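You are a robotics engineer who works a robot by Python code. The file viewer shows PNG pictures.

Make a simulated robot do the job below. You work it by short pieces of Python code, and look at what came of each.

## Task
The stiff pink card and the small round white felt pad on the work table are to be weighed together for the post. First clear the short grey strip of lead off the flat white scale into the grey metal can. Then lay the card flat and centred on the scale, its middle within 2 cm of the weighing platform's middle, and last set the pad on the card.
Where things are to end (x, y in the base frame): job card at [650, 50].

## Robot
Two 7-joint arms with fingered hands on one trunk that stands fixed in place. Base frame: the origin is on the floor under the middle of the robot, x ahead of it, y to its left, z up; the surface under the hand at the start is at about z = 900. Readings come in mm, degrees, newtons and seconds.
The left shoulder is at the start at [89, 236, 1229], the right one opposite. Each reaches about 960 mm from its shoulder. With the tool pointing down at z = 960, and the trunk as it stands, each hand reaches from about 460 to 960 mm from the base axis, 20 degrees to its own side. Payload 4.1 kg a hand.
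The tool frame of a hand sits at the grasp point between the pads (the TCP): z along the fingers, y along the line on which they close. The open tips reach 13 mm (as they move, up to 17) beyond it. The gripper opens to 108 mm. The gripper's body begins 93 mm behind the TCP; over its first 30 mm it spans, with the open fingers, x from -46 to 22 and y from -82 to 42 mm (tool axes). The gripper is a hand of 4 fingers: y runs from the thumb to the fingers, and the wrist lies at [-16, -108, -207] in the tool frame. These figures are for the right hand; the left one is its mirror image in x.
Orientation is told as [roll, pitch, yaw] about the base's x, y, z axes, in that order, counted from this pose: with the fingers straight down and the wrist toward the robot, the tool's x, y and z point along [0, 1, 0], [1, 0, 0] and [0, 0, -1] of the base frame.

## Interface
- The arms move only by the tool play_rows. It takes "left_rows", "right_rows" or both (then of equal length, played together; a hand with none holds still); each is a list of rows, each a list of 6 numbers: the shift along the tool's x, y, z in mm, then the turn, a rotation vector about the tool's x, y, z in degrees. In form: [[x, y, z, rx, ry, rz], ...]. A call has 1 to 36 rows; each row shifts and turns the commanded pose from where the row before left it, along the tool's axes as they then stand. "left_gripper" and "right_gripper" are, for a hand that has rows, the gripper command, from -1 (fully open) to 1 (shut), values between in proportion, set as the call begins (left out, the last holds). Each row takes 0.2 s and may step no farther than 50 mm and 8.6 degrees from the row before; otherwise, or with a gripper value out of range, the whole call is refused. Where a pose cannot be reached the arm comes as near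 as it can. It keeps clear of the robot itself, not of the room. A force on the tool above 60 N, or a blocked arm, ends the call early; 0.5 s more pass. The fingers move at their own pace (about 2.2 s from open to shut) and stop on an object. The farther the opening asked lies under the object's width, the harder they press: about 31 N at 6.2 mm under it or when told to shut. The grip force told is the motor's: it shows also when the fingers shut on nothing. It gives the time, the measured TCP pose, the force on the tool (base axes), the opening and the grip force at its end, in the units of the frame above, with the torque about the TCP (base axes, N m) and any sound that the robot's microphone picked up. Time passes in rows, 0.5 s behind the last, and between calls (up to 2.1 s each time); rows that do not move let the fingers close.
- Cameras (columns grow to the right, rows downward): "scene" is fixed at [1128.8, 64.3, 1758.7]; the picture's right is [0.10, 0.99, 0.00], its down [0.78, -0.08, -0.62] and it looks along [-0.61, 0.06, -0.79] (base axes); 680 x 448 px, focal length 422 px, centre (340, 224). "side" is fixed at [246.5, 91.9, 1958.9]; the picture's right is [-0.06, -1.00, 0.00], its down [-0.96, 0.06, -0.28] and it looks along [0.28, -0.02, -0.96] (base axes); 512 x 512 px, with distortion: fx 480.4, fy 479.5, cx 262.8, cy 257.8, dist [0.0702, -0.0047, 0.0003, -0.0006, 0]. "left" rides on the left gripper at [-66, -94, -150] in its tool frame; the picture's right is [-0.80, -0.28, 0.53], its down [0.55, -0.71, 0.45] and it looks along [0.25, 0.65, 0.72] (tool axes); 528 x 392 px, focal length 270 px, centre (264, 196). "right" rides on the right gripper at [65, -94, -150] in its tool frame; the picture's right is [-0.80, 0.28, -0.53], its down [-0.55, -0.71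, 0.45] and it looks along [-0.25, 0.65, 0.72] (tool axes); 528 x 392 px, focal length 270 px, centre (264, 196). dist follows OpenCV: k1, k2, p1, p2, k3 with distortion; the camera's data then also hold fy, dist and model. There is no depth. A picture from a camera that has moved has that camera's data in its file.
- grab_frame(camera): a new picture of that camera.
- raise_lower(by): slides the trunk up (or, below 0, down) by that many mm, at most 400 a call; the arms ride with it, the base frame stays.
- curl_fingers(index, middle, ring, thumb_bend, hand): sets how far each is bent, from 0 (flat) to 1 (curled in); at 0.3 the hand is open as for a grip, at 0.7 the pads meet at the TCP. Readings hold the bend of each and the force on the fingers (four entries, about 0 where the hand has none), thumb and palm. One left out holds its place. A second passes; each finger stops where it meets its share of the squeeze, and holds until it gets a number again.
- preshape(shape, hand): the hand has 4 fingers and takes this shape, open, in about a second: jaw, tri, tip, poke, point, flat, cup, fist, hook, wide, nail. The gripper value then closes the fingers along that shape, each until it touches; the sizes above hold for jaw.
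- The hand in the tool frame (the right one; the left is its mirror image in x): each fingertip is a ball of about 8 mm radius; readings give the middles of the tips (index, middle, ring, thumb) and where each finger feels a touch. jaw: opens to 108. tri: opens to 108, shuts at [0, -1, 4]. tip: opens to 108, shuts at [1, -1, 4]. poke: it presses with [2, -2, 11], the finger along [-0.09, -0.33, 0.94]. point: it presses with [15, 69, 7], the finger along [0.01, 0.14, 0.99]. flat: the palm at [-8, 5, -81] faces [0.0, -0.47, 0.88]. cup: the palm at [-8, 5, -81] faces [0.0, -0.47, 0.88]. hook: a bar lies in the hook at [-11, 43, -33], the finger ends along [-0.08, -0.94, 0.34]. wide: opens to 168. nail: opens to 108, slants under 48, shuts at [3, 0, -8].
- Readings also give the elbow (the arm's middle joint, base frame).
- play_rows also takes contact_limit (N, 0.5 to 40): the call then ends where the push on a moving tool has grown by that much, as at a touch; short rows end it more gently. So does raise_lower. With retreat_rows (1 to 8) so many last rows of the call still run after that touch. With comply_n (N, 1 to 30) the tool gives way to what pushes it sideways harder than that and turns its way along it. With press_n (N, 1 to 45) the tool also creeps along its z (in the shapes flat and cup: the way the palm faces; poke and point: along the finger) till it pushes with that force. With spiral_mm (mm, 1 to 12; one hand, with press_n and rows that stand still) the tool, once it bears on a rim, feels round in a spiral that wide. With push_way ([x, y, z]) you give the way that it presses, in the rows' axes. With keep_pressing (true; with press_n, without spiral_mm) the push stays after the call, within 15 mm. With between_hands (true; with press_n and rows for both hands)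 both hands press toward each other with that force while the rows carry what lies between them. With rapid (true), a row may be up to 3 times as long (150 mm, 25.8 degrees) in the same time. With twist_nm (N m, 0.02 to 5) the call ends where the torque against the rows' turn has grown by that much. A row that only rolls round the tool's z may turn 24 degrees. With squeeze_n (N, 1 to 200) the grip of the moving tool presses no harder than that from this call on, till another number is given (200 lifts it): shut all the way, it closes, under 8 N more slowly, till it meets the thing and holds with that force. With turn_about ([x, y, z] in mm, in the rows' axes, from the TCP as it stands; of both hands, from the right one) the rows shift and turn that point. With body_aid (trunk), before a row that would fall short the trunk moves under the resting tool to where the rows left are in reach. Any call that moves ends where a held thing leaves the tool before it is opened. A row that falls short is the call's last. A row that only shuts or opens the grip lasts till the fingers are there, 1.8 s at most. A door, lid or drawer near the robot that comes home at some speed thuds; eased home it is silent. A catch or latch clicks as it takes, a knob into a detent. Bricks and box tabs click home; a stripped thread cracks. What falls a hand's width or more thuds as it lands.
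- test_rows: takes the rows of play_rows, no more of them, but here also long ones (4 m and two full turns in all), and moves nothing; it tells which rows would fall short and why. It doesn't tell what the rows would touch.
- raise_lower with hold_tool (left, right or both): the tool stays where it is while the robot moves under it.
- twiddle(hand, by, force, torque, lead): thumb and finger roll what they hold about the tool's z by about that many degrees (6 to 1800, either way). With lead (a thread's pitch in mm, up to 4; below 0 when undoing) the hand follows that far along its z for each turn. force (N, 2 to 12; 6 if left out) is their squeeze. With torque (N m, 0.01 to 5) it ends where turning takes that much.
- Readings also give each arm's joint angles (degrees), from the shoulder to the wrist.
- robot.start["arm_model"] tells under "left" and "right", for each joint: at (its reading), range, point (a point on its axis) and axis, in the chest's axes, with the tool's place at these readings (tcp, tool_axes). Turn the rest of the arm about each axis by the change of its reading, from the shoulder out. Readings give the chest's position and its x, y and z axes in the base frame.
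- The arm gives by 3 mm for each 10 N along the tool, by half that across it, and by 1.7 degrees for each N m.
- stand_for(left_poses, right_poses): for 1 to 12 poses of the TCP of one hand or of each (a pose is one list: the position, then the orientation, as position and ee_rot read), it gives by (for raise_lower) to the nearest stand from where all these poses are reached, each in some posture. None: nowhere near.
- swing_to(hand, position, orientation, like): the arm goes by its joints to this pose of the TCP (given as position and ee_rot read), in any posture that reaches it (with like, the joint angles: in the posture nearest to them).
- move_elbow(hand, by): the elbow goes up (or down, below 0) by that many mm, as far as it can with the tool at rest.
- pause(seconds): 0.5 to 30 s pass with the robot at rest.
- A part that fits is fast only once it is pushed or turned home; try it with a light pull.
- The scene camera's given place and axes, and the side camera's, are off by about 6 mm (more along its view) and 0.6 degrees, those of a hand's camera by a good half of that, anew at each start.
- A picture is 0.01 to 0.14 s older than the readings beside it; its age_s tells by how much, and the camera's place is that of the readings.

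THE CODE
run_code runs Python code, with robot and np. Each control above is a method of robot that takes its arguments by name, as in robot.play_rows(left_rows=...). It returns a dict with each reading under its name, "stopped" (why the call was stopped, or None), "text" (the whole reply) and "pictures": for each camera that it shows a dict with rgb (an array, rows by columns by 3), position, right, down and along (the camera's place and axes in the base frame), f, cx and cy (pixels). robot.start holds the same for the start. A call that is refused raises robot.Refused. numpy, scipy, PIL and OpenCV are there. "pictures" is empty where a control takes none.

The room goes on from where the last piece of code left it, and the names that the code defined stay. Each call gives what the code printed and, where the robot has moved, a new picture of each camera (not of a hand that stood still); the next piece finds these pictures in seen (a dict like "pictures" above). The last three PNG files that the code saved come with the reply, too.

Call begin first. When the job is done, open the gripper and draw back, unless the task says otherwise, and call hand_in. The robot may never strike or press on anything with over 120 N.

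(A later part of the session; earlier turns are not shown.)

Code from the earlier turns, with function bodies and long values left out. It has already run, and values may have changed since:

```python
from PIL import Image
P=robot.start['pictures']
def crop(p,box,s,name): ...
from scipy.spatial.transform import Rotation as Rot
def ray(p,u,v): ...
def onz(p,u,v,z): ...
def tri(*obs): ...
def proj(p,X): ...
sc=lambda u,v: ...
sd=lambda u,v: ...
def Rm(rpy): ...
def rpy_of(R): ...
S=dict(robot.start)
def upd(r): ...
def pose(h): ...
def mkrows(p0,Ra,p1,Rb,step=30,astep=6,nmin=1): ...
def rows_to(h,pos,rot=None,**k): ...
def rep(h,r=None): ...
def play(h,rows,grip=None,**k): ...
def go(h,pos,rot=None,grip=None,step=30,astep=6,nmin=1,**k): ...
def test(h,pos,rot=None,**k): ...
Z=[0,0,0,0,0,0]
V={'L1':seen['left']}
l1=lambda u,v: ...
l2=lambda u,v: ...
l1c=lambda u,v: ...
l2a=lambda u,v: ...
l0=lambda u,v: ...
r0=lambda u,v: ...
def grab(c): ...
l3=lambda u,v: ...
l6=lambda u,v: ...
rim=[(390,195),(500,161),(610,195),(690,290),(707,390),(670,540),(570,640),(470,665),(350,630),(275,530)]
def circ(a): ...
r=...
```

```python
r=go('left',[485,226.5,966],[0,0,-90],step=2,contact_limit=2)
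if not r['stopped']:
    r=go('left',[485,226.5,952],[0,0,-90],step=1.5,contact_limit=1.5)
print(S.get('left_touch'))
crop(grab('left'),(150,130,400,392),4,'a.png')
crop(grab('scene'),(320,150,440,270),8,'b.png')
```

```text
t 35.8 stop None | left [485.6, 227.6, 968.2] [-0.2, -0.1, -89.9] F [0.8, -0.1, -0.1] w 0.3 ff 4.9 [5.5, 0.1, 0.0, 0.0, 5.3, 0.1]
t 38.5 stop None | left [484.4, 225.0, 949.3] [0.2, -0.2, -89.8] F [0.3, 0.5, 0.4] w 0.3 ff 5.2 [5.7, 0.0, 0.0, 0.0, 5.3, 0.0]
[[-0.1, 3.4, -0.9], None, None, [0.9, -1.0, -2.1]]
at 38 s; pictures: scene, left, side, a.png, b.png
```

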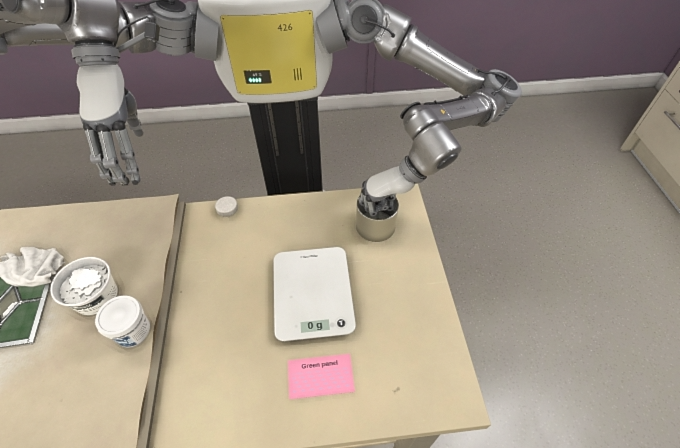

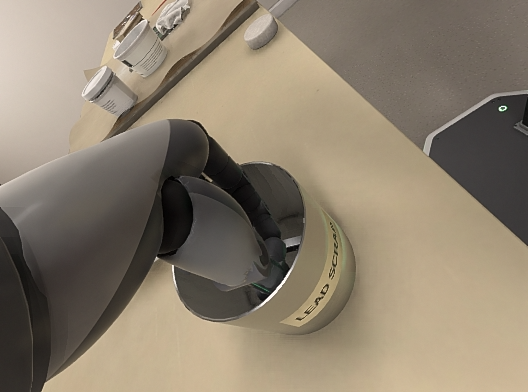

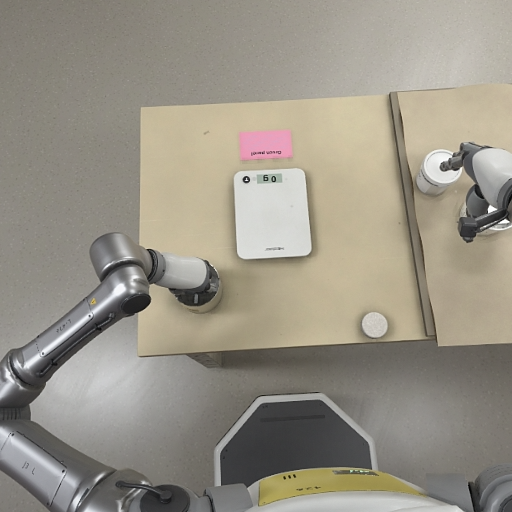

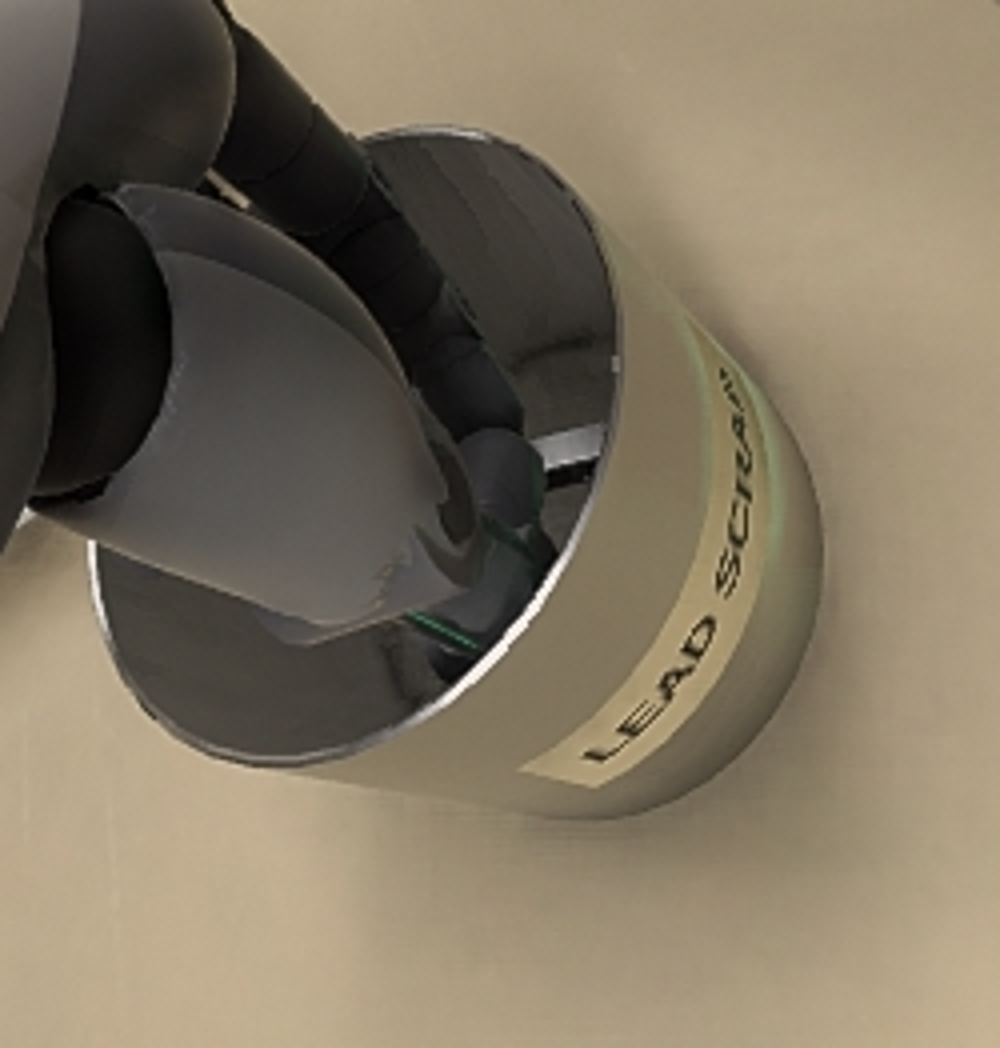

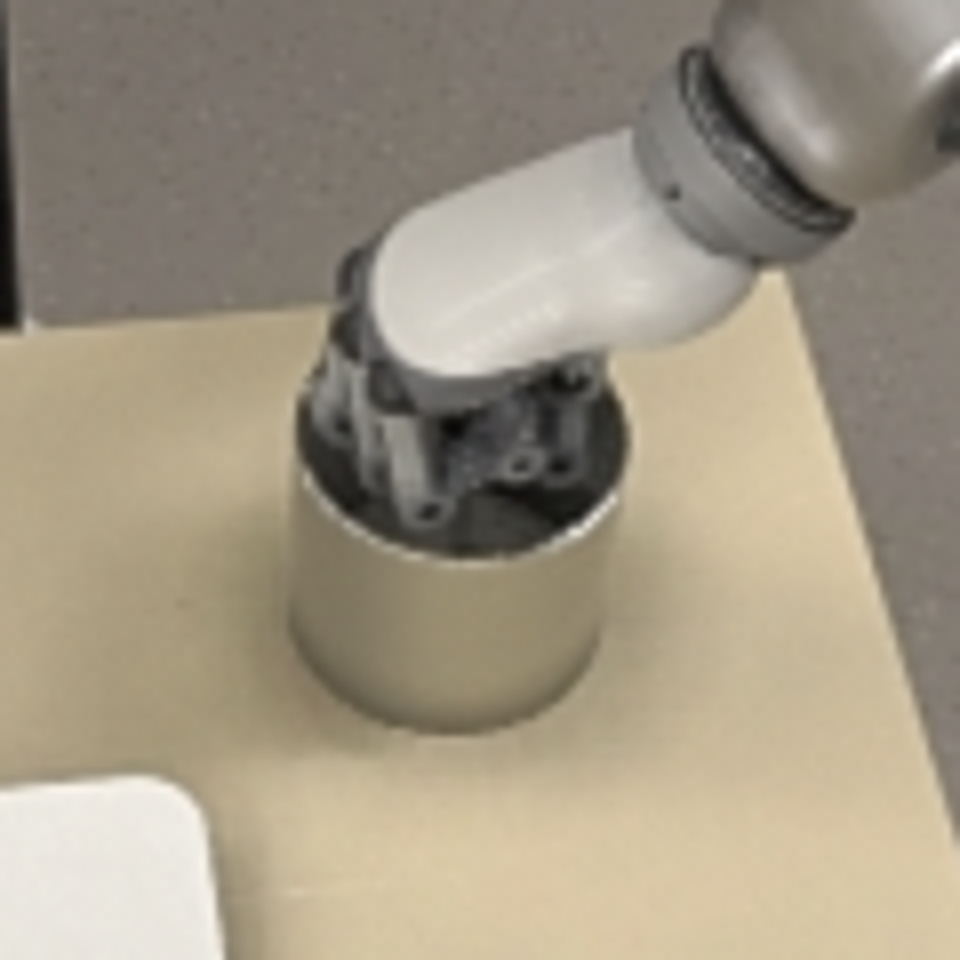

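```python
r=play('left',[[0,-2,-1,0,0,0]]*2)
r=play('left',[Z]*5,grip=0.76)
print(S.get('left_touch'),S['left_fingertips'],[l for l in r['text'].split('\n') if 'sound' in l or 'hear' in l])
crop(grab('left'),(150,130,400,392),4,'a.png')
r=play('left',[[0,0,-4,0,0,0]]*10+[[0,0,-10,0,0,0]]*6)
crop(grab('left'),(200,160,450,392),4,'b.png')
```

```text
t 39.4 stop None | left [483.9, 229.0, 951.7] [0.2, -0.2, -89.8] F [0.4, -0.8, -0.1] w 0.3 ff 4.7 [5.4, 0.0, 0.0, 0.0, 5.5, 0.1]
t 42.1 stop None | left [483.5, 228.3, 955.9] [0.2, -0.6, -90.0] F [0.6, 0.3, 7.1] w 10.5 ff 0.1 [20.3, 0.0, 0.0, 0.1, 19.3, 0.0]
[[-2.9, 45.9, -30.7], None, None, [1.9, -44.5, -20.5]] [[-2.4, 12.0, -7.5], [8.9, -3.8, -51.0], [27.7, -8.2, -59.6], [-1.7, -12.5, -8.5]] []
t 46.5 stop None | left [481.6, 229.6, 1051.0] [0.0, 0.3, -90.0] F [-0.5, 0.0, 1.0] w 12.3 ff 0.0 [0.0, 0.0, 0.0, 0.0, 0.0, 0.1]
at 46 s; pictures: scene, left, side, a.png, b.png
```

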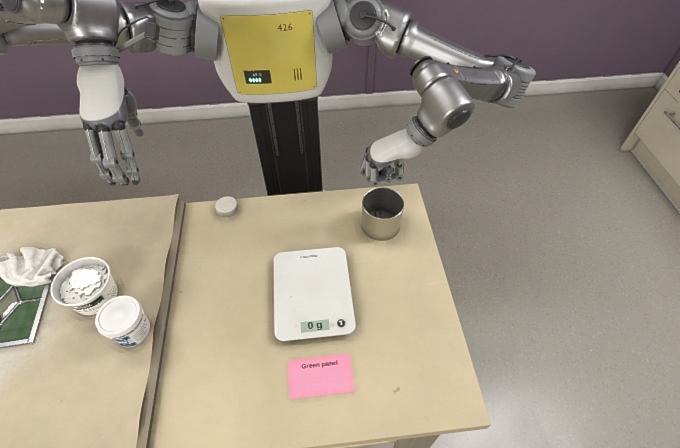

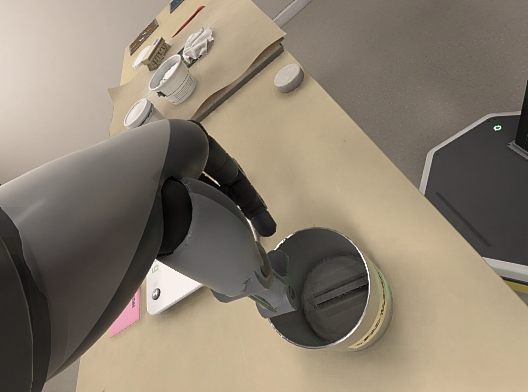

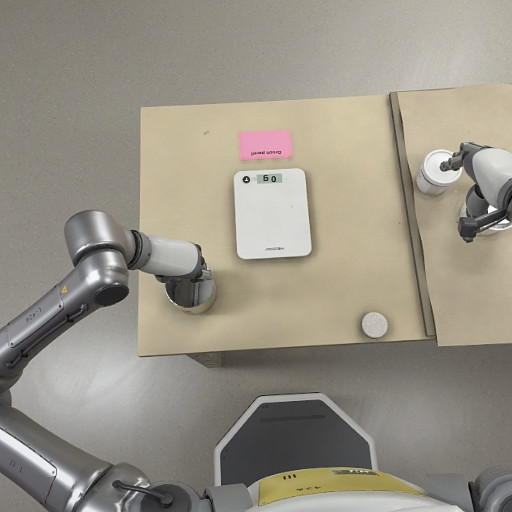

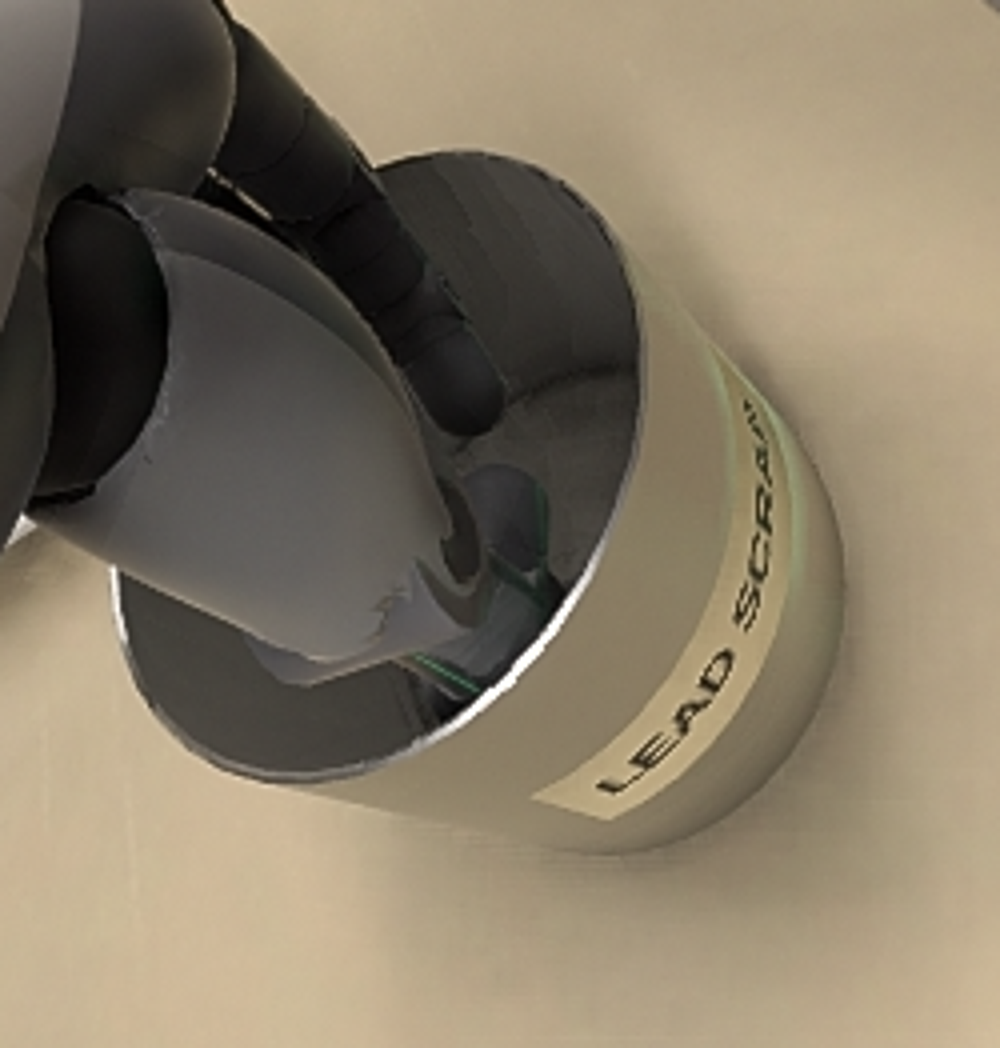

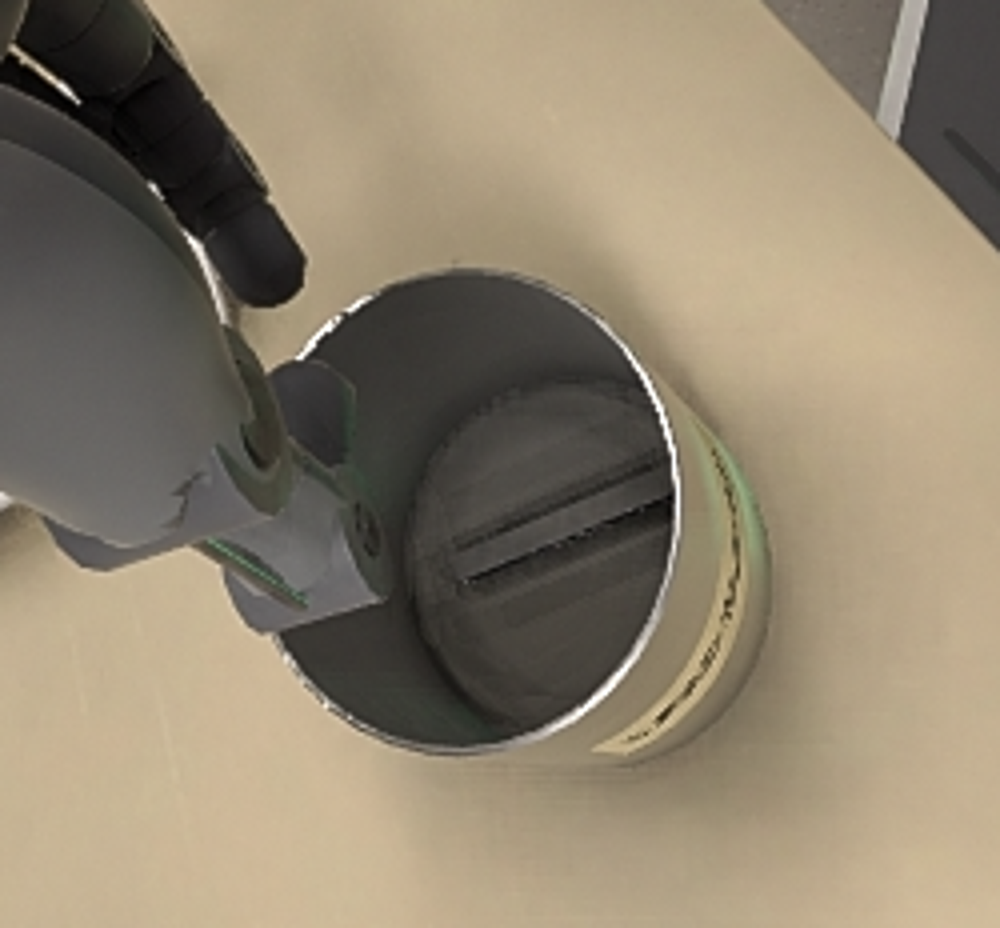

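```python
print(r['text'])
print(list(r.keys()))
AM=robot.start['arm_model']
def fk(h,q,chest=None):
    m=AM[h];R=np.eye(3);t=np.zeros(3);pts=[]
    for i in range(7):
        a=np.array(m['axis'][i]);a=a/np.linalg.norm(a);p=np.array(m['point'][i])
        pts.append(R@p+t)
        Ri=Rot.from_rotvec(a*np.radians(q[i]-m['at'][i])).as_matrix()
        t=t+R@(p-Ri@p);R=R@Ri
    C=np.array(S['chest axes']).T;c=np.array(S['chest position'] if chest is None else chest)
    return C@(R@np.array(m['tcp'])+t)+c, C@R@np.array(m['tool_axes']).T, np.array(pts)@C.T+c
p,R,pts=fk('left',S['left_joint angles']);print(p,rpy_of(R),pts)
pp,RR=pose('left')
print((pts-pp)@RR)
print([np.linalg.norm(pts[i]-pts[j]) for i,j in ((1,3),(3,5),(1,5))])
```

```text
t: 46.5
left_position: [481.6, 229.6, 1051.0]
left_ee_rot: [0.0, 0.3, -90.0]
left_contact_force: [-0.5, 0.0, 1.0]
left_torque: [-0.01, 0.0, 0.02]
left_width: 12.3
left_finger_force: 0.0
left_shape: nail
left_bend: [0.72, 0.93, 0.95, 0.29]
left_finger forces: [0.0, 0.0, 0.0, 0.0, 0.0, 0.1]
left_fingertips: [[-2.5, 14.2, -6.3], [9.2, -4.8, -51.3], [26.5, -7.0, -60.0], [-0.9, -15.5, -9.0]]
left_joint angles: [39.8, 67.9, -19.2, 129.6, 108.0, -80.6, -25.7]
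left_elbow: [265.5, 566.4, 1142.6]
right_position: [541.4, -233.7, 1239.0]
right_ee_rot: [0.0, 0.1, 0.0]
right_contact_force: [0.1, -0.4, -0.3]
right_torque: [0.0, 0.02, -0.03]
right_width: 107.8
right_finger_force: 0.1
right_shape: jaw
right_bend: [0.3, 0.3, 0.3, 0.3]
right_finger forces: [0.1, 0.0, 0.1, 0.0, 0.1, 0.0]
right_fingertips: [[9.4, 61.0, 4.4], [-9.9, 62.2, 4.3], [-28.0, 62.4, -0.3], [-6.9, -60.8, 1.8]]
right_joint angles: [91.6, 79.7, -54.7, 112.3, -94.4, 88.1, -125.2]
right_elbow: [292.4, -538.9, 1357.7]
left joints allow a turn about the tool's z of: [170.0, -40.0]
trunk travel left (down, up): [-725.0, 215.0]
chest position: [4.8, 0.3, 1218.0]
chest axes: [[1.0, 0.0, -0.0035], [0.0, 1.0, -0.0001], [0.0035, 0.0001, 1.0]]
['stopped', 'text', 't', 'left_position', 'left_ee_rot', 'left_contact_force', 'left_torque', 'left_width', 'left_finger_force', 'left_shape', 'left_bend', 'left_finger forces', 'left_fingertips', 'left_joint angles', 'left_elbow', 'right_position', 'right_ee_rot', 'right_contact_force', 'right_torque', 'right_width', 'right_finger_force', 'right_shape', 'right_bend', 'right_finger forces', 'right_fingertips', 'right_joint angles', 'right_elbow', "left joints allow a turn about the tool's z of", 'trunk travel left (down, up)', 'chest position', 'chest axes', 'pictures']
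[ 479.6  228.5 1053.6] [  0.3   0.2 -90. ] [[  70.5  165.6 1218.4]
 [  84.5  237.7 1223.2]
 [ 131.   339.1 1196.1]
 [ 267.7  565.8 1143.3]
 [ 340.4  495.2 1186.9]
 [ 494.8  336.2 1260.9]
 [ 494.9  303.2 1216.9]]
[[-411.1   63.1 -167.7]
 [-397.1   -9.  -172.2]
 [-350.6 -110.3 -144.5]
 [-213.9 -336.7  -90.6]
 [-141.2 -266.3 -134.5]
 [  13.2 -107.7 -209.3]
 [  13.3  -74.4 -165.5]]
[np.float64(384.180075766419), np.float64(343.7463323320217), np.float64(423.7115370973086)]
at 46 s; pictures: none, as the robot has not moved
```

```python
r=go('left',[560,230,1080],[0,0,-80],step=25)
t=test('left',[800,110,1010],[0,0,0],step=20,astep=5)
for ps in ([845,50,905,0,0,0],[845,50,905,0,0,-20],[845,200,905,0,0,0],[845,300,905,0,0,0],[760,380,895,0,0,0],[650,90,920,0,0,0]):
    print(ps,robot.stand_for(left_poses=[ps])['text'])
```

```text
t 48.1 stop None | left [562.4, 228.9, 1079.8] [0.2, -0.1, -79.9] F [1.1, -0.3, -1.3] w 12.3 ff 0.0 [0.0, 0.0, 0.0, 0.0, 0.1, 0.0]
every row is in reach
left fingertips at the last pose, as now bent (base frame): [[812.0, 106.0, 1018.0], [793.0, 119.0, 1062.0], [790.0, 136.0, 1071.0], [783.0, 108.0, 1020.0]]
[845, 50, 905, 0, 0, 0] by: -100.0
[845, 50, 905, 0, 0, -20] by: -100.0
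[845, 200, 905, 0, 0, 0] by: -100.0
[845, 300, 905, 0, 0, 0] by: -100.0
[760, 380, 895, 0, 0, 0] by: -100.0
[650, 90, 920, 0, 0, 0] by: 0.0
at 48 s; pictures: scene, left, side
```

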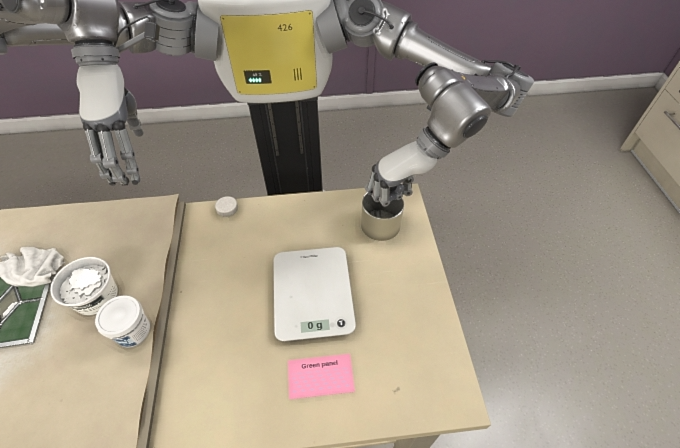

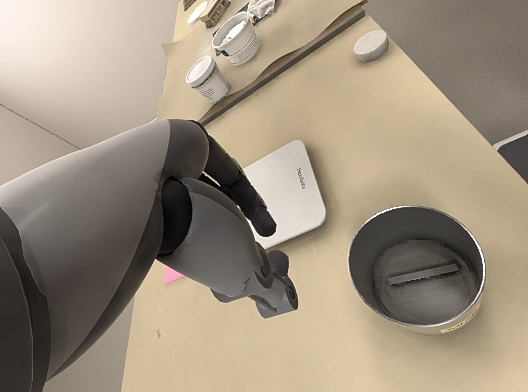

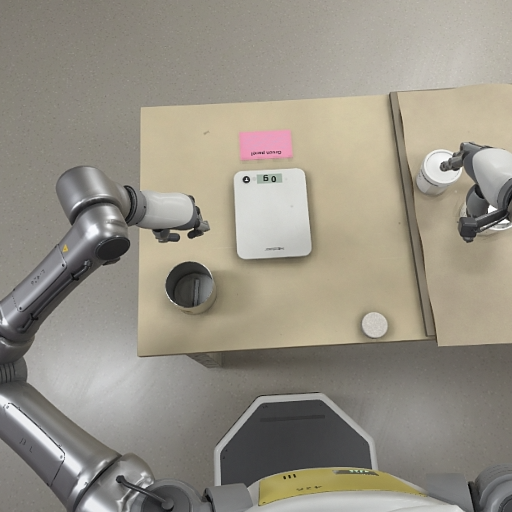

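```python
r=go('left',[800,130,1110],[0,0,0],step=20,astep=5)
r=upd(robot.raise_lower(by=-100)); rep('left'); print(S['left_joint angles'],S['left_elbow'],S['right_position'])
V['L7']=grab('left')
```

```text
t 52.6 stop None | left [797.6, 128.6, 1112.1] [-0.1, 0.0, -0.4] F [0.0, 0.7, -0.9] w 12.3 ff 0.2 [0.0, 0.0, 0.0, 0.0, 0.0, 0.0]
t 54.4 stop None | left [797.5, 129.2, 1012.5] [-0.2, 0.0, -0.4] F [0.2, -0.1, 0.3] w 12.3 ff 0.1 [0.0, 0.0, 0.0, 0.1, 0.0, 0.1]
[73.5, 36.1, -46.8, 85.1, 47.6, -88.3, 52.7] [451.8, 357.3, 1083.3] [540.8, -234.5, 1139.0]
at 54 s; pictures: scene, right, left, side
```

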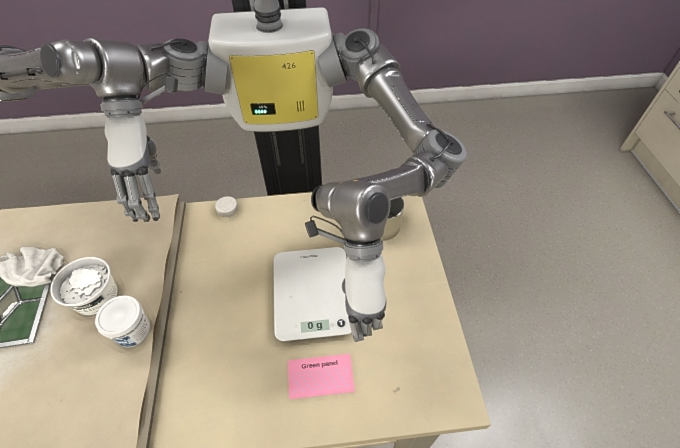

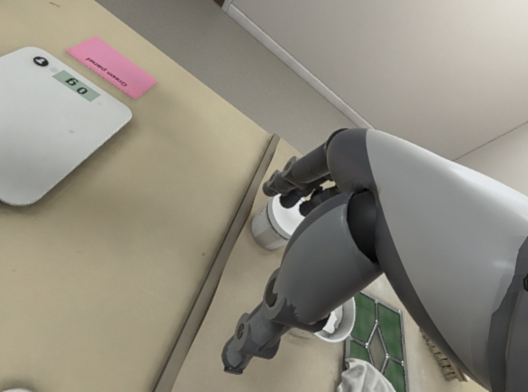

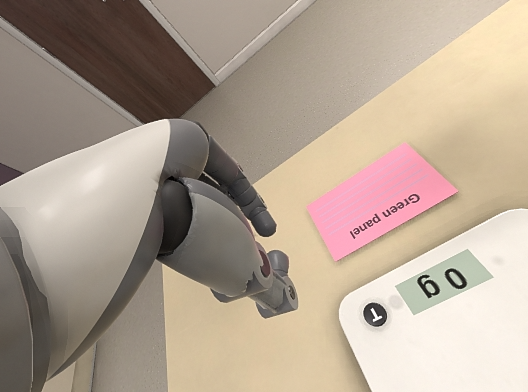

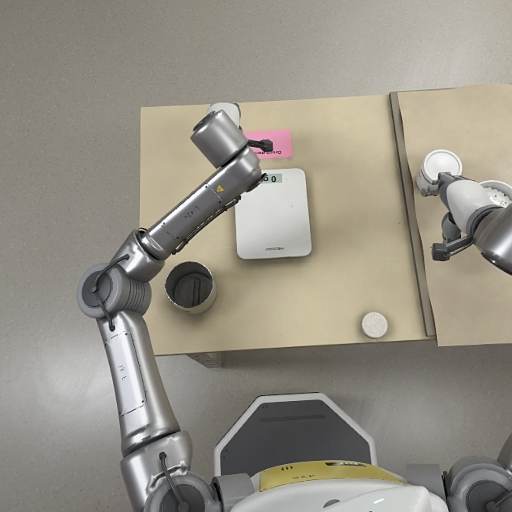

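```python
r=upd(robot.move_elbow(hand='left',by=100)); rep('left'); print(S['left_joint angles'],S['left_elbow'])
r=go('left',[830,160,950],[0,0,0],step=12); print(S['left_joint angles'],S['left_elbow'])
V['L8']=grab('left')
crop(V['L8'],(290,80,528,280),5,'a.png')
crop(V['L7'],(290,120,490,280),5,'b.png')
```

```text
t 55.5 stop None | left [798.6, 128.5, 1011.5] [-0.1, 0.0, -0.4] F [0.6, 0.6, -0.6] w 12.3 ff 0.1 [0.0, 0.0, 0.0, 0.0, 0.0, 0.0]
[87.3, 45.9, -73.0, 87.4, 63.1, -72.5, 63.8] [440.9, 384.7, 1175.9]
t 57.5 stop None | left [829.4, 161.6, 949.3] [0.0, 0.2, 0.1] F [0.4, 0.2, 0.2] w 12.3 ff 0.0 [0.0, 0.0, 0.0, 0.0, 0.1, 0.1]
[82.0, 44.2, -74.8, 80.1, 60.2, -65.2, 60.1] [443.2, 386.9, 1148.6]
at 58 s; pictures: scene, left, side, a.png, b.png
```

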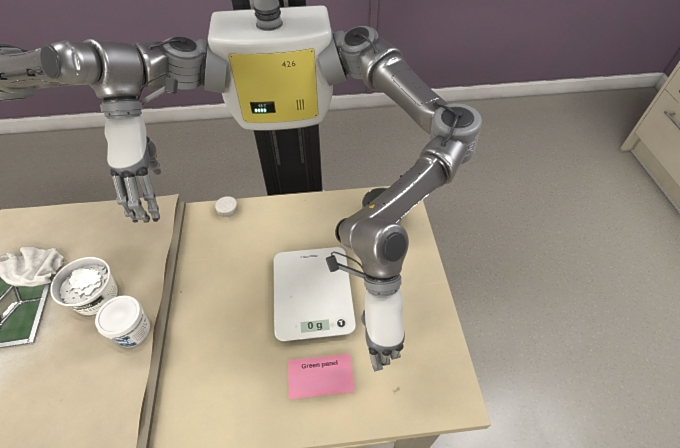

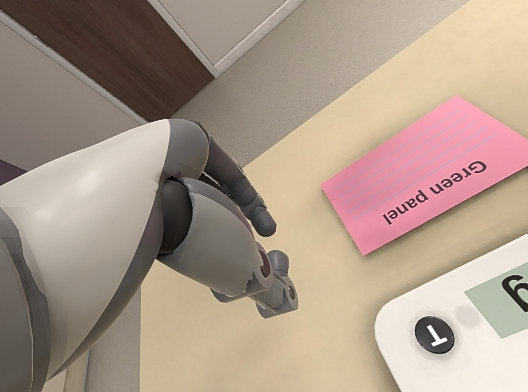

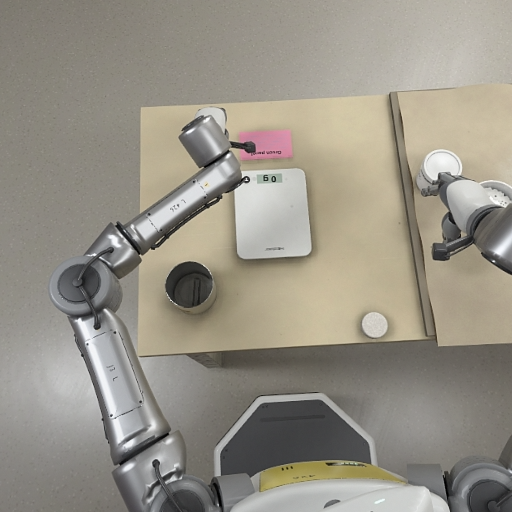

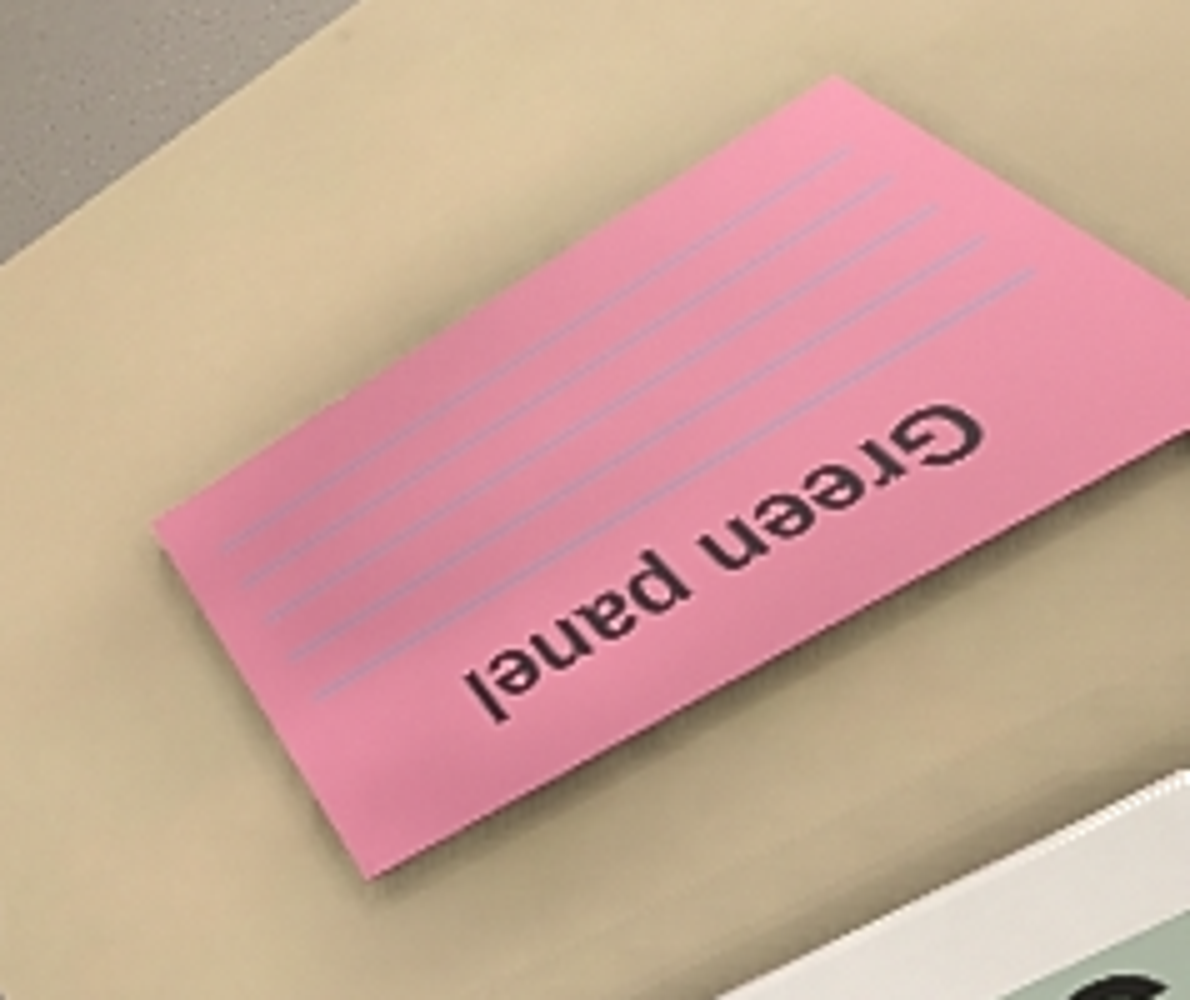

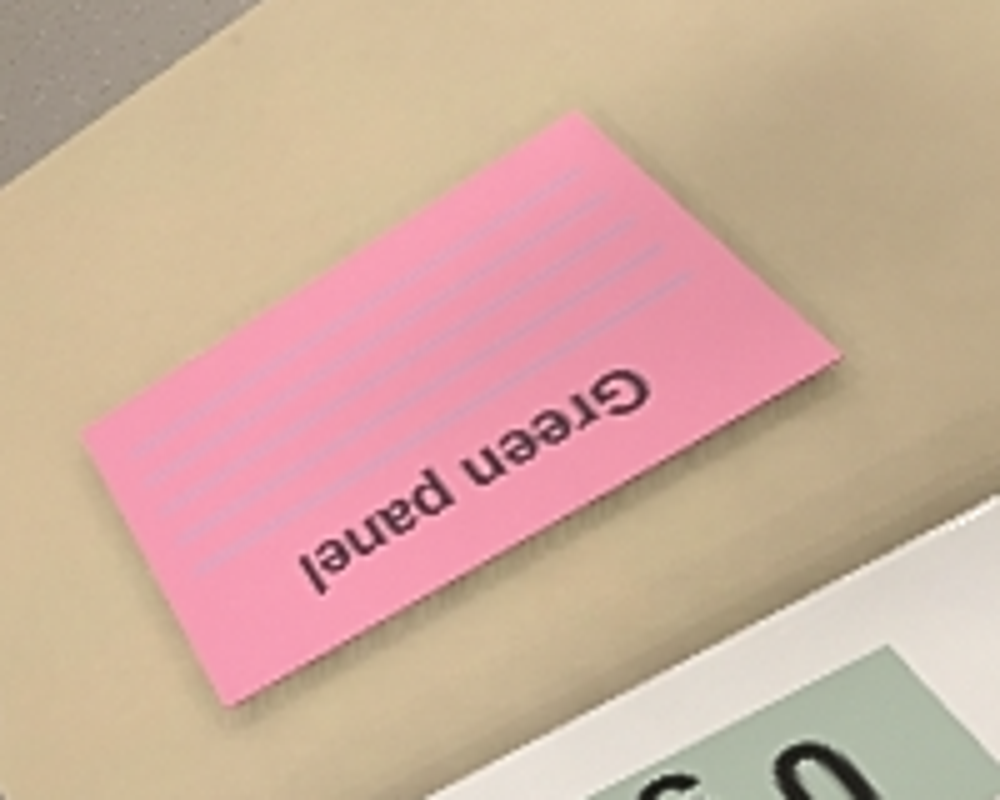

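```python
r=go('left',[830,160,912],[0,0,0],step=8,contact_limit=2.5)
r=go('left',[830,160,895],[0,0,0],step=1.5,contact_limit=1.5)
print(S['left_fingertips'],S.get('left_touch'))
V['L9']=grab('left')
r=play('left',[[0,0,-10,0,0,0]]*3)
crop(V['L9'],(240,60,528,300),4,'a.png')
```

```text
t 59.4 stop None | left [831.3, 159.6, 911.7] [-0.1, -0.1, 0.0] F [0.9, -0.5, -0.1] w 12.3 ff 0.0 [0.1, 0.1, 0.0, 0.0, 0.0, 0.2]
t 62.0 stop stopped in row 10 (left hand): the force on the tool changed by as much as was asked; the commanded pose now lies on the row's line, as far along as the tool got | left [830.4, 159.1, 901.9] [-0.1, -0.2, 0.0] F [0.6, -0.3, 0.6] w 12.4 ff 0.1 [0.6, 0.1, 0.0, 0.0, 0.1, 0.0]
[[-2.0, 13.8, -6.5], [9.7, -4.1, -50.6], [26.5, -7.0, -60.0], [-0.9, -15.5, -9.0]] [[-6.3, 11.6, 1.0], None, None, None]
t 62.9 stop None | left [828.7, 160.9, 931.6] [-0.1, -0.2, 0.0] F [0.4, 0.0, -0.1] w 12.4 ff 0.0 [0.0, 0.1, 0.0, 0.0, 0.0, 0.0]
at 63 s; pictures: scene, left, side, a.png
```

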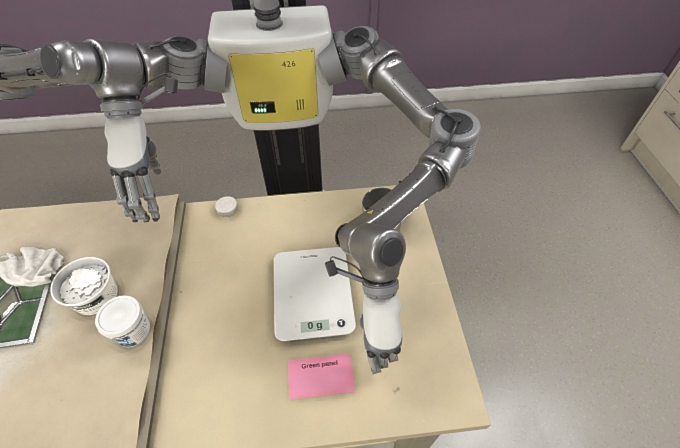

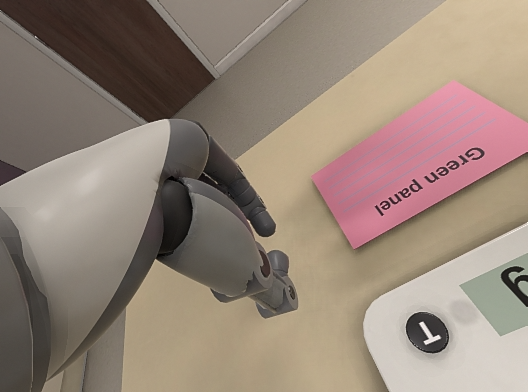

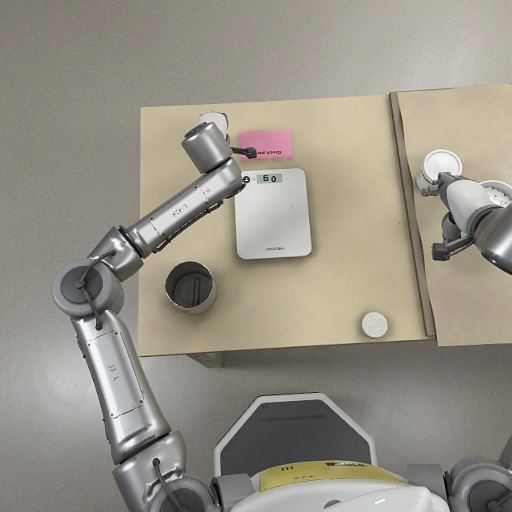

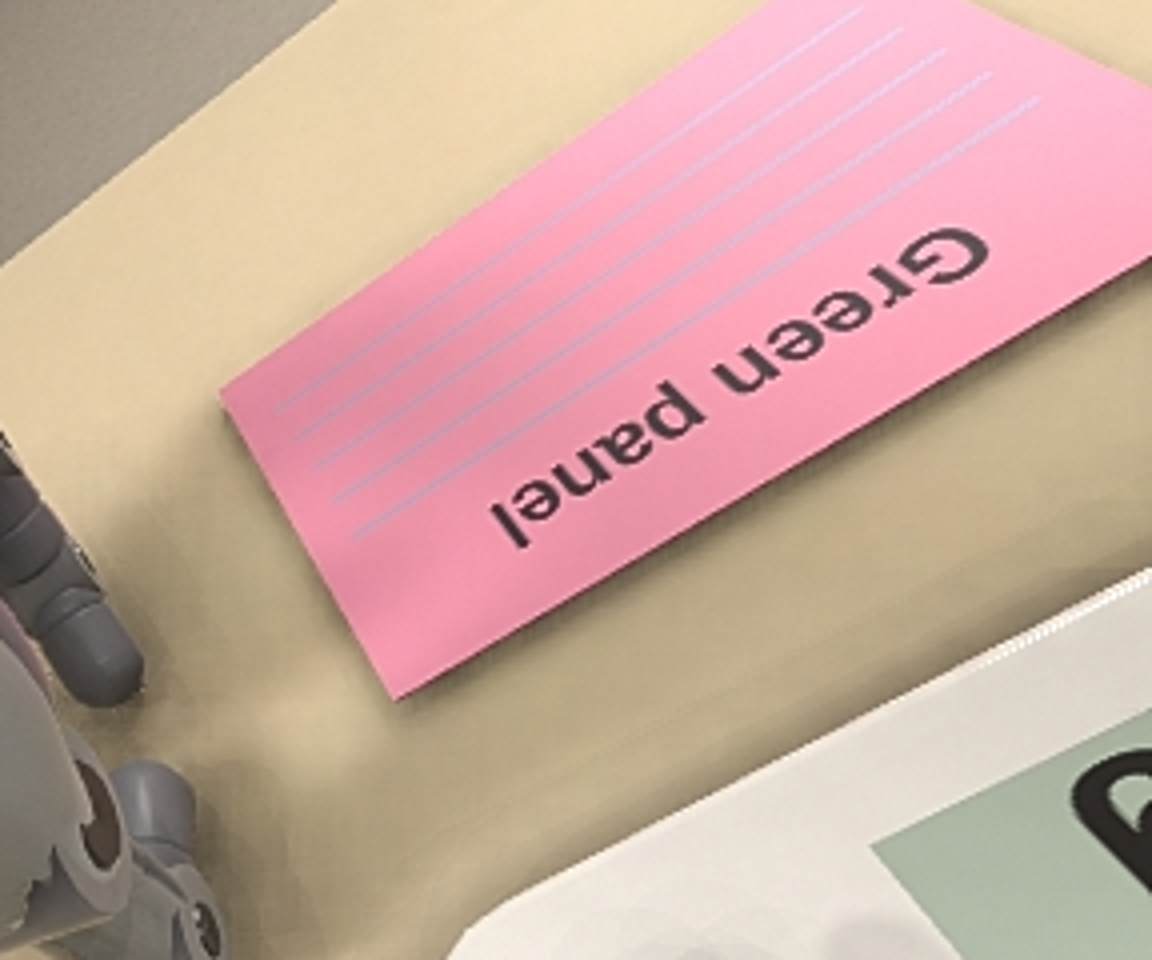

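```python
from scipy.optimize import least_squares
V['L10']=seen['left']
l7=lambda u,v:(V['L7'],290+u/5,120+v/5)
l8=lambda u,v:(V['L8'],290+u/5,80+v/5)
l9=lambda u,v:(V['L9'],240+u/4,60+v/4)
l4=lambda u,v:(V['L4'],220+u/6,170+v/6)
l5=lambda u,v:(V['L5'],220+u/6,170+v/6)
L=lambda o:('left',)+tuple(o); Rr=lambda o:('right',)+tuple(o); SC=lambda o:('scene',)+tuple(o); SD=lambda o:('side',)+tuple(o)
OBS={
'nl':(901.3,[L(l1c(418,803)),L(l0(196,281)),Rr(r0(329,174)),L(l7(229,707)),L(l8(367,880)),L(l9(395,699)),SC(sc(602,734)),SD(sd(322,201))]),
'fl':(901.3,[L(l0(102,202)),Rr(r0(463,89)),L(l7(80,435)),L(l8(151,523)),L(l9(219,391)),SC(sc(620,888)),SD(sd(318,89))]),
'fr':(901.3,[L(l1c(86,268)),L(l0(331,46)),Rr(r0(736,276)),L(l7(574,108)),L(l8(835,72)),SC(sc(358,917)),SD(sd(524,79))]),
'nr':(901.3,[L(l2a(400,95)),L(l0(452,119)),Rr(r0(637,372)),L(l7(843,354)),SC(sc(352,761)),SD(sd(532,190))]),
'T':(918.5,[L(l1c(615,585)),L(l2a(599,707)),L(l0(307,320)),Rr(r0(223,238)),L((V['L7'],375,314.5)),L((V['L8'],435,335)),SC(sc(564,611)),SD(sd(345,278))]),
'd2':(918,[L(l1c(538,455)),L(l2a(533,530)),L(l0(344,270)),Rr(r0(320,268)),L(l9(870,847)),SC(sc(519,639)),SD(sd(388,257))]),
'sa':(None,[L(l1(556,229)),L(l2(735,455)),L(l3(586,399)),L(l4(540,341)),L(l5(486,306))]),
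'sb':(None,[L(l1(584,270)),L(l2(768,513)),L(l3(608,440)),L(l4(563,383)),L(l5(510,350))]),
'sn':(923,[L(l1(570,250)),L(l3(597,420)),SC(sc(513,296)),SD(sd(378,606))]),
'sf':(923,[L(l1(183,459)),SC(sc(522,388)),SD(sd(373,494))]),
'c1':(900,[SC((P['scene'],489,427)),SD((P['side'],141,107)),L((P['left'],299.5,161))]),
'c2':(900,[SC((P['scene'],417,183.5)),SD((P['side'],137.5,355))]),
}
cams=['left','right','scene','side']
def corr(p,x):
    A=np.array([p['right'],p['down'],p['along']]).T
    q=dict(p);q['position']=np.array(p['position'])+A@x[:3]
    B=A@Rot.from_rotvec(np.radians(x[3:6])).as_matrix()
    q['right'],q['down'],q['along']=B.T;return q
names=list(OBS)
X0=np.array([tri(*[o[1:] for o in OBS[n][1]])[0] for n in names])
def res(x):
    out=[];X=x[24:].reshape(-1,3)
    for i,c in enumerate(cams):
        s=(3.5,.35) if i<2 else (6,.6)
        out+=list(x[6*i:6*i+3]/s[0])+list(x[6*i+3:6*i+6]/s[1])
    for n,Xi in zip(names,X):
        z,os_=OBS[n]
        if z: out.append((Xi[2]-z)/0.7)
        for c,p,u,v in os_:
            i=cams.index(c); out+=list((proj(corr(p,x[6*i:6*i+6]),Xi)-[u,v])/(1.0 if i<2 else .5))
    return np.array(out)
sol=least_squares(res,np.r_[np.zeros(24),X0.ravel()])
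CAL={c:sol.x[6*i:6*i+6] for i,c in enumerate(cams)}
np.set_printoptions(precision=2)
print(CAL,np.sqrt(np.mean(sol.fun**2)))
np.set_printoptions(precision=1)
for n,Xi in zip(names,sol.x[24:].reshape(-1,3)):print(n,Xi)
def cg(c): return corr(grab(c),CAL[c])
pS=corr(P['side'],CAL['side']);pC=corr(P['scene'],CAL['scene'])
print('scale side',[onz(pS,*sd(*q)[1:],918) for q in ((440,238),(450,592),(301,420),(594,410))])
print('scale scene',[onz(pC,*sc(*q)[1:],918) for q in ((465,672),(440,317),(603,470),(296,500))])
print('pad',tri((pC,*sc(105,141)[1:]),(pS,*sd(859,860)[1:])))
```

```text
{'left': array([-3.11,  2.1 ,  1.8 ,  0.08, -0.49,  0.14]), 'right': array([-0.32, -0.89, -0.95,  0.12, -0.07,  0.1 ]), 'scene': array([-1.94,  0.18,  4.55, -0.75,  0.16,  0.24]), 'side': array([ 1.3 ,  1.85,  3.69,  0.26, -0.3 , -0.08])} 0.5648049840533131
nl [813.5 116.6 901.3]
fl [889.9 116.6 901.2]
fr [889.8 -11.  901.6]
nr [814.  -10.5 901.4]
T [752.2 104.8 918.8]
d2 [763.9  80.1 918. ]
sa [550.1  92.7 922.5]
sb [549.4 100.3 924.6]
sn [549.8  96.2 923. ]
sf [614.4  96.  922.9]
c1 [977.8 358.3 899.5]
c2 [360.2 357.9 900.2]
scale side [array([776. ,  47.7, 918. ]), array([555.7,  55.6, 918. ]), array([664.7, 135.1, 918. ]), array([660.9, -34.6, 918. ])]
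scale scene [array([779.2,  50.2, 918. ]), array([557.1,  51.5, 918. ]), array([669.8, 135.5, 918. ]), array([670.2, -35.4, 918. ])]
pad (array([ 393.1, -155.7,  913.1]), array([0.3, 0.3]))
at 63 s; pictures: none, as the robot has not moved
```

```python
r=go('left',[845,200,960],[0,0,0],step=15)
def g_of(w): return 1-2*w/108
for sh in ('tri','nail'):
    upd(robot.preshape(shape=sh,hand='left'))
    for w in (92,76,66):
        r=play('left',[Z]*4,grip=g_of(w),squeeze_n=5); print('  ',sh,w,S['left_fingertips'],S['left_bend'])
        if w==76:
            im=Image.fromarray(grab('right')['rgb']); 
            crop(grab('left'),(150,110,350,392),4,sh+'.png')
```

```text
t 64.2 stop None | left [845.5, 199.1, 959.2] [-0.2, -0.2, 0.0] F [-0.1, 0.5, 0.7] w 12.4 ff 0.0 [0.0, 0.0, 0.1, 0.0, 0.0, 0.1]
t 66.6 stop None | left [845.8, 197.6, 959.7] [0.0, 0.4, 0.1] F [0.2, 0.1, -0.4] w 93.1 ff 0.0 [0.0, 0.0, 0.0, 0.1, 0.1, 0.0]
   tri 92 [[-8.8, 53.8, 4.8], [9.2, 52.9, 4.1], [26.6, -8.2, -59.4], [6.4, -52.7, 2.9]] [0.35, 0.36, 0.95, 0.36]
t 68.2 stop None | left [845.8, 197.6, 959.7] [0.0, 0.4, 0.1] F [-0.6, 0.5, 0.2] w 76.7 ff 0.0 [0.1, 0.1, 0.0, 0.0, 0.0, 0.0]
   tri 76 [[-8.6, 46.3, 5.2], [8.7, 45.3, 2.8], [27.5, -8.2, -60.5], [4.9, -46.0, 2.7]] [0.41, 0.42, 0.95, 0.42]
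t 69.6 stop None | left [845.8, 197.6, 959.7] [0.0, 0.4, 0.1] F [-0.5, -0.8, -0.1] w 66.1 ff 0.0 [0.1, 0.0, 0.0, 0.0, 0.1, 0.0]
   tri 66 [[-9.2, 40.9, 4.4], [9.0, 39.2, 3.5], [27.5, -8.2, -60.5], [4.0, -40.7, 2.9]] [0.45, 0.46, 0.95, 0.46]
t 71.9 stop None | left [845.8, 197.6, 959.7] [0.0, 0.4, 0.1] F [0.1, -0.2, 0.1] w 91.7 ff 0.1 [0.0, 0.0, 0.0, 0.0, 0.1, 0.0]
   nail 92 [[-0.5, 52.7, 3.6], [9.9, -3.9, -51.2], [27.5, -8.2, -60.5], [5.7, -52.7, 3.2]] [0.36, 0.93, 0.95, 0.36]
t 73.3 stop None | left [845.8, 197.6, 959.7] [0.0, 0.4, 0.1] F [-0.2, 0.1, -0.5] w 77.0 ff 0.0 [0.1, 0.2, 0.0, 0.1, 0.0, 0.0]
   nail 76 [[-0.3, 44.5, 3.1], [9.9, -3.9, -51.2], [27.5, -8.2, -60.5], [5.3, -44.2, 2.8]] [0.42, 0.93, 0.95, 0.41]
t 74.5 stop None | left [845.8, 197.6, 959.7] [0.0, 0.4, 0.1] F [0.3, 0.1, -0.4] w 66.3 ff 0.0 [0.0, 0.0, 0.0, 0.0, 0.0, 0.0]
   nail 66 [[0.0, 40.0, 1.5], [10.5, -4.5, -50.9], [27.5, -8.2, -60.5], [3.6, -40.7, 0.8]] [0.47, 0.93, 0.95, 0.43]
at 75 s; pictures: scene, left, side, tri.png, nail.png
```

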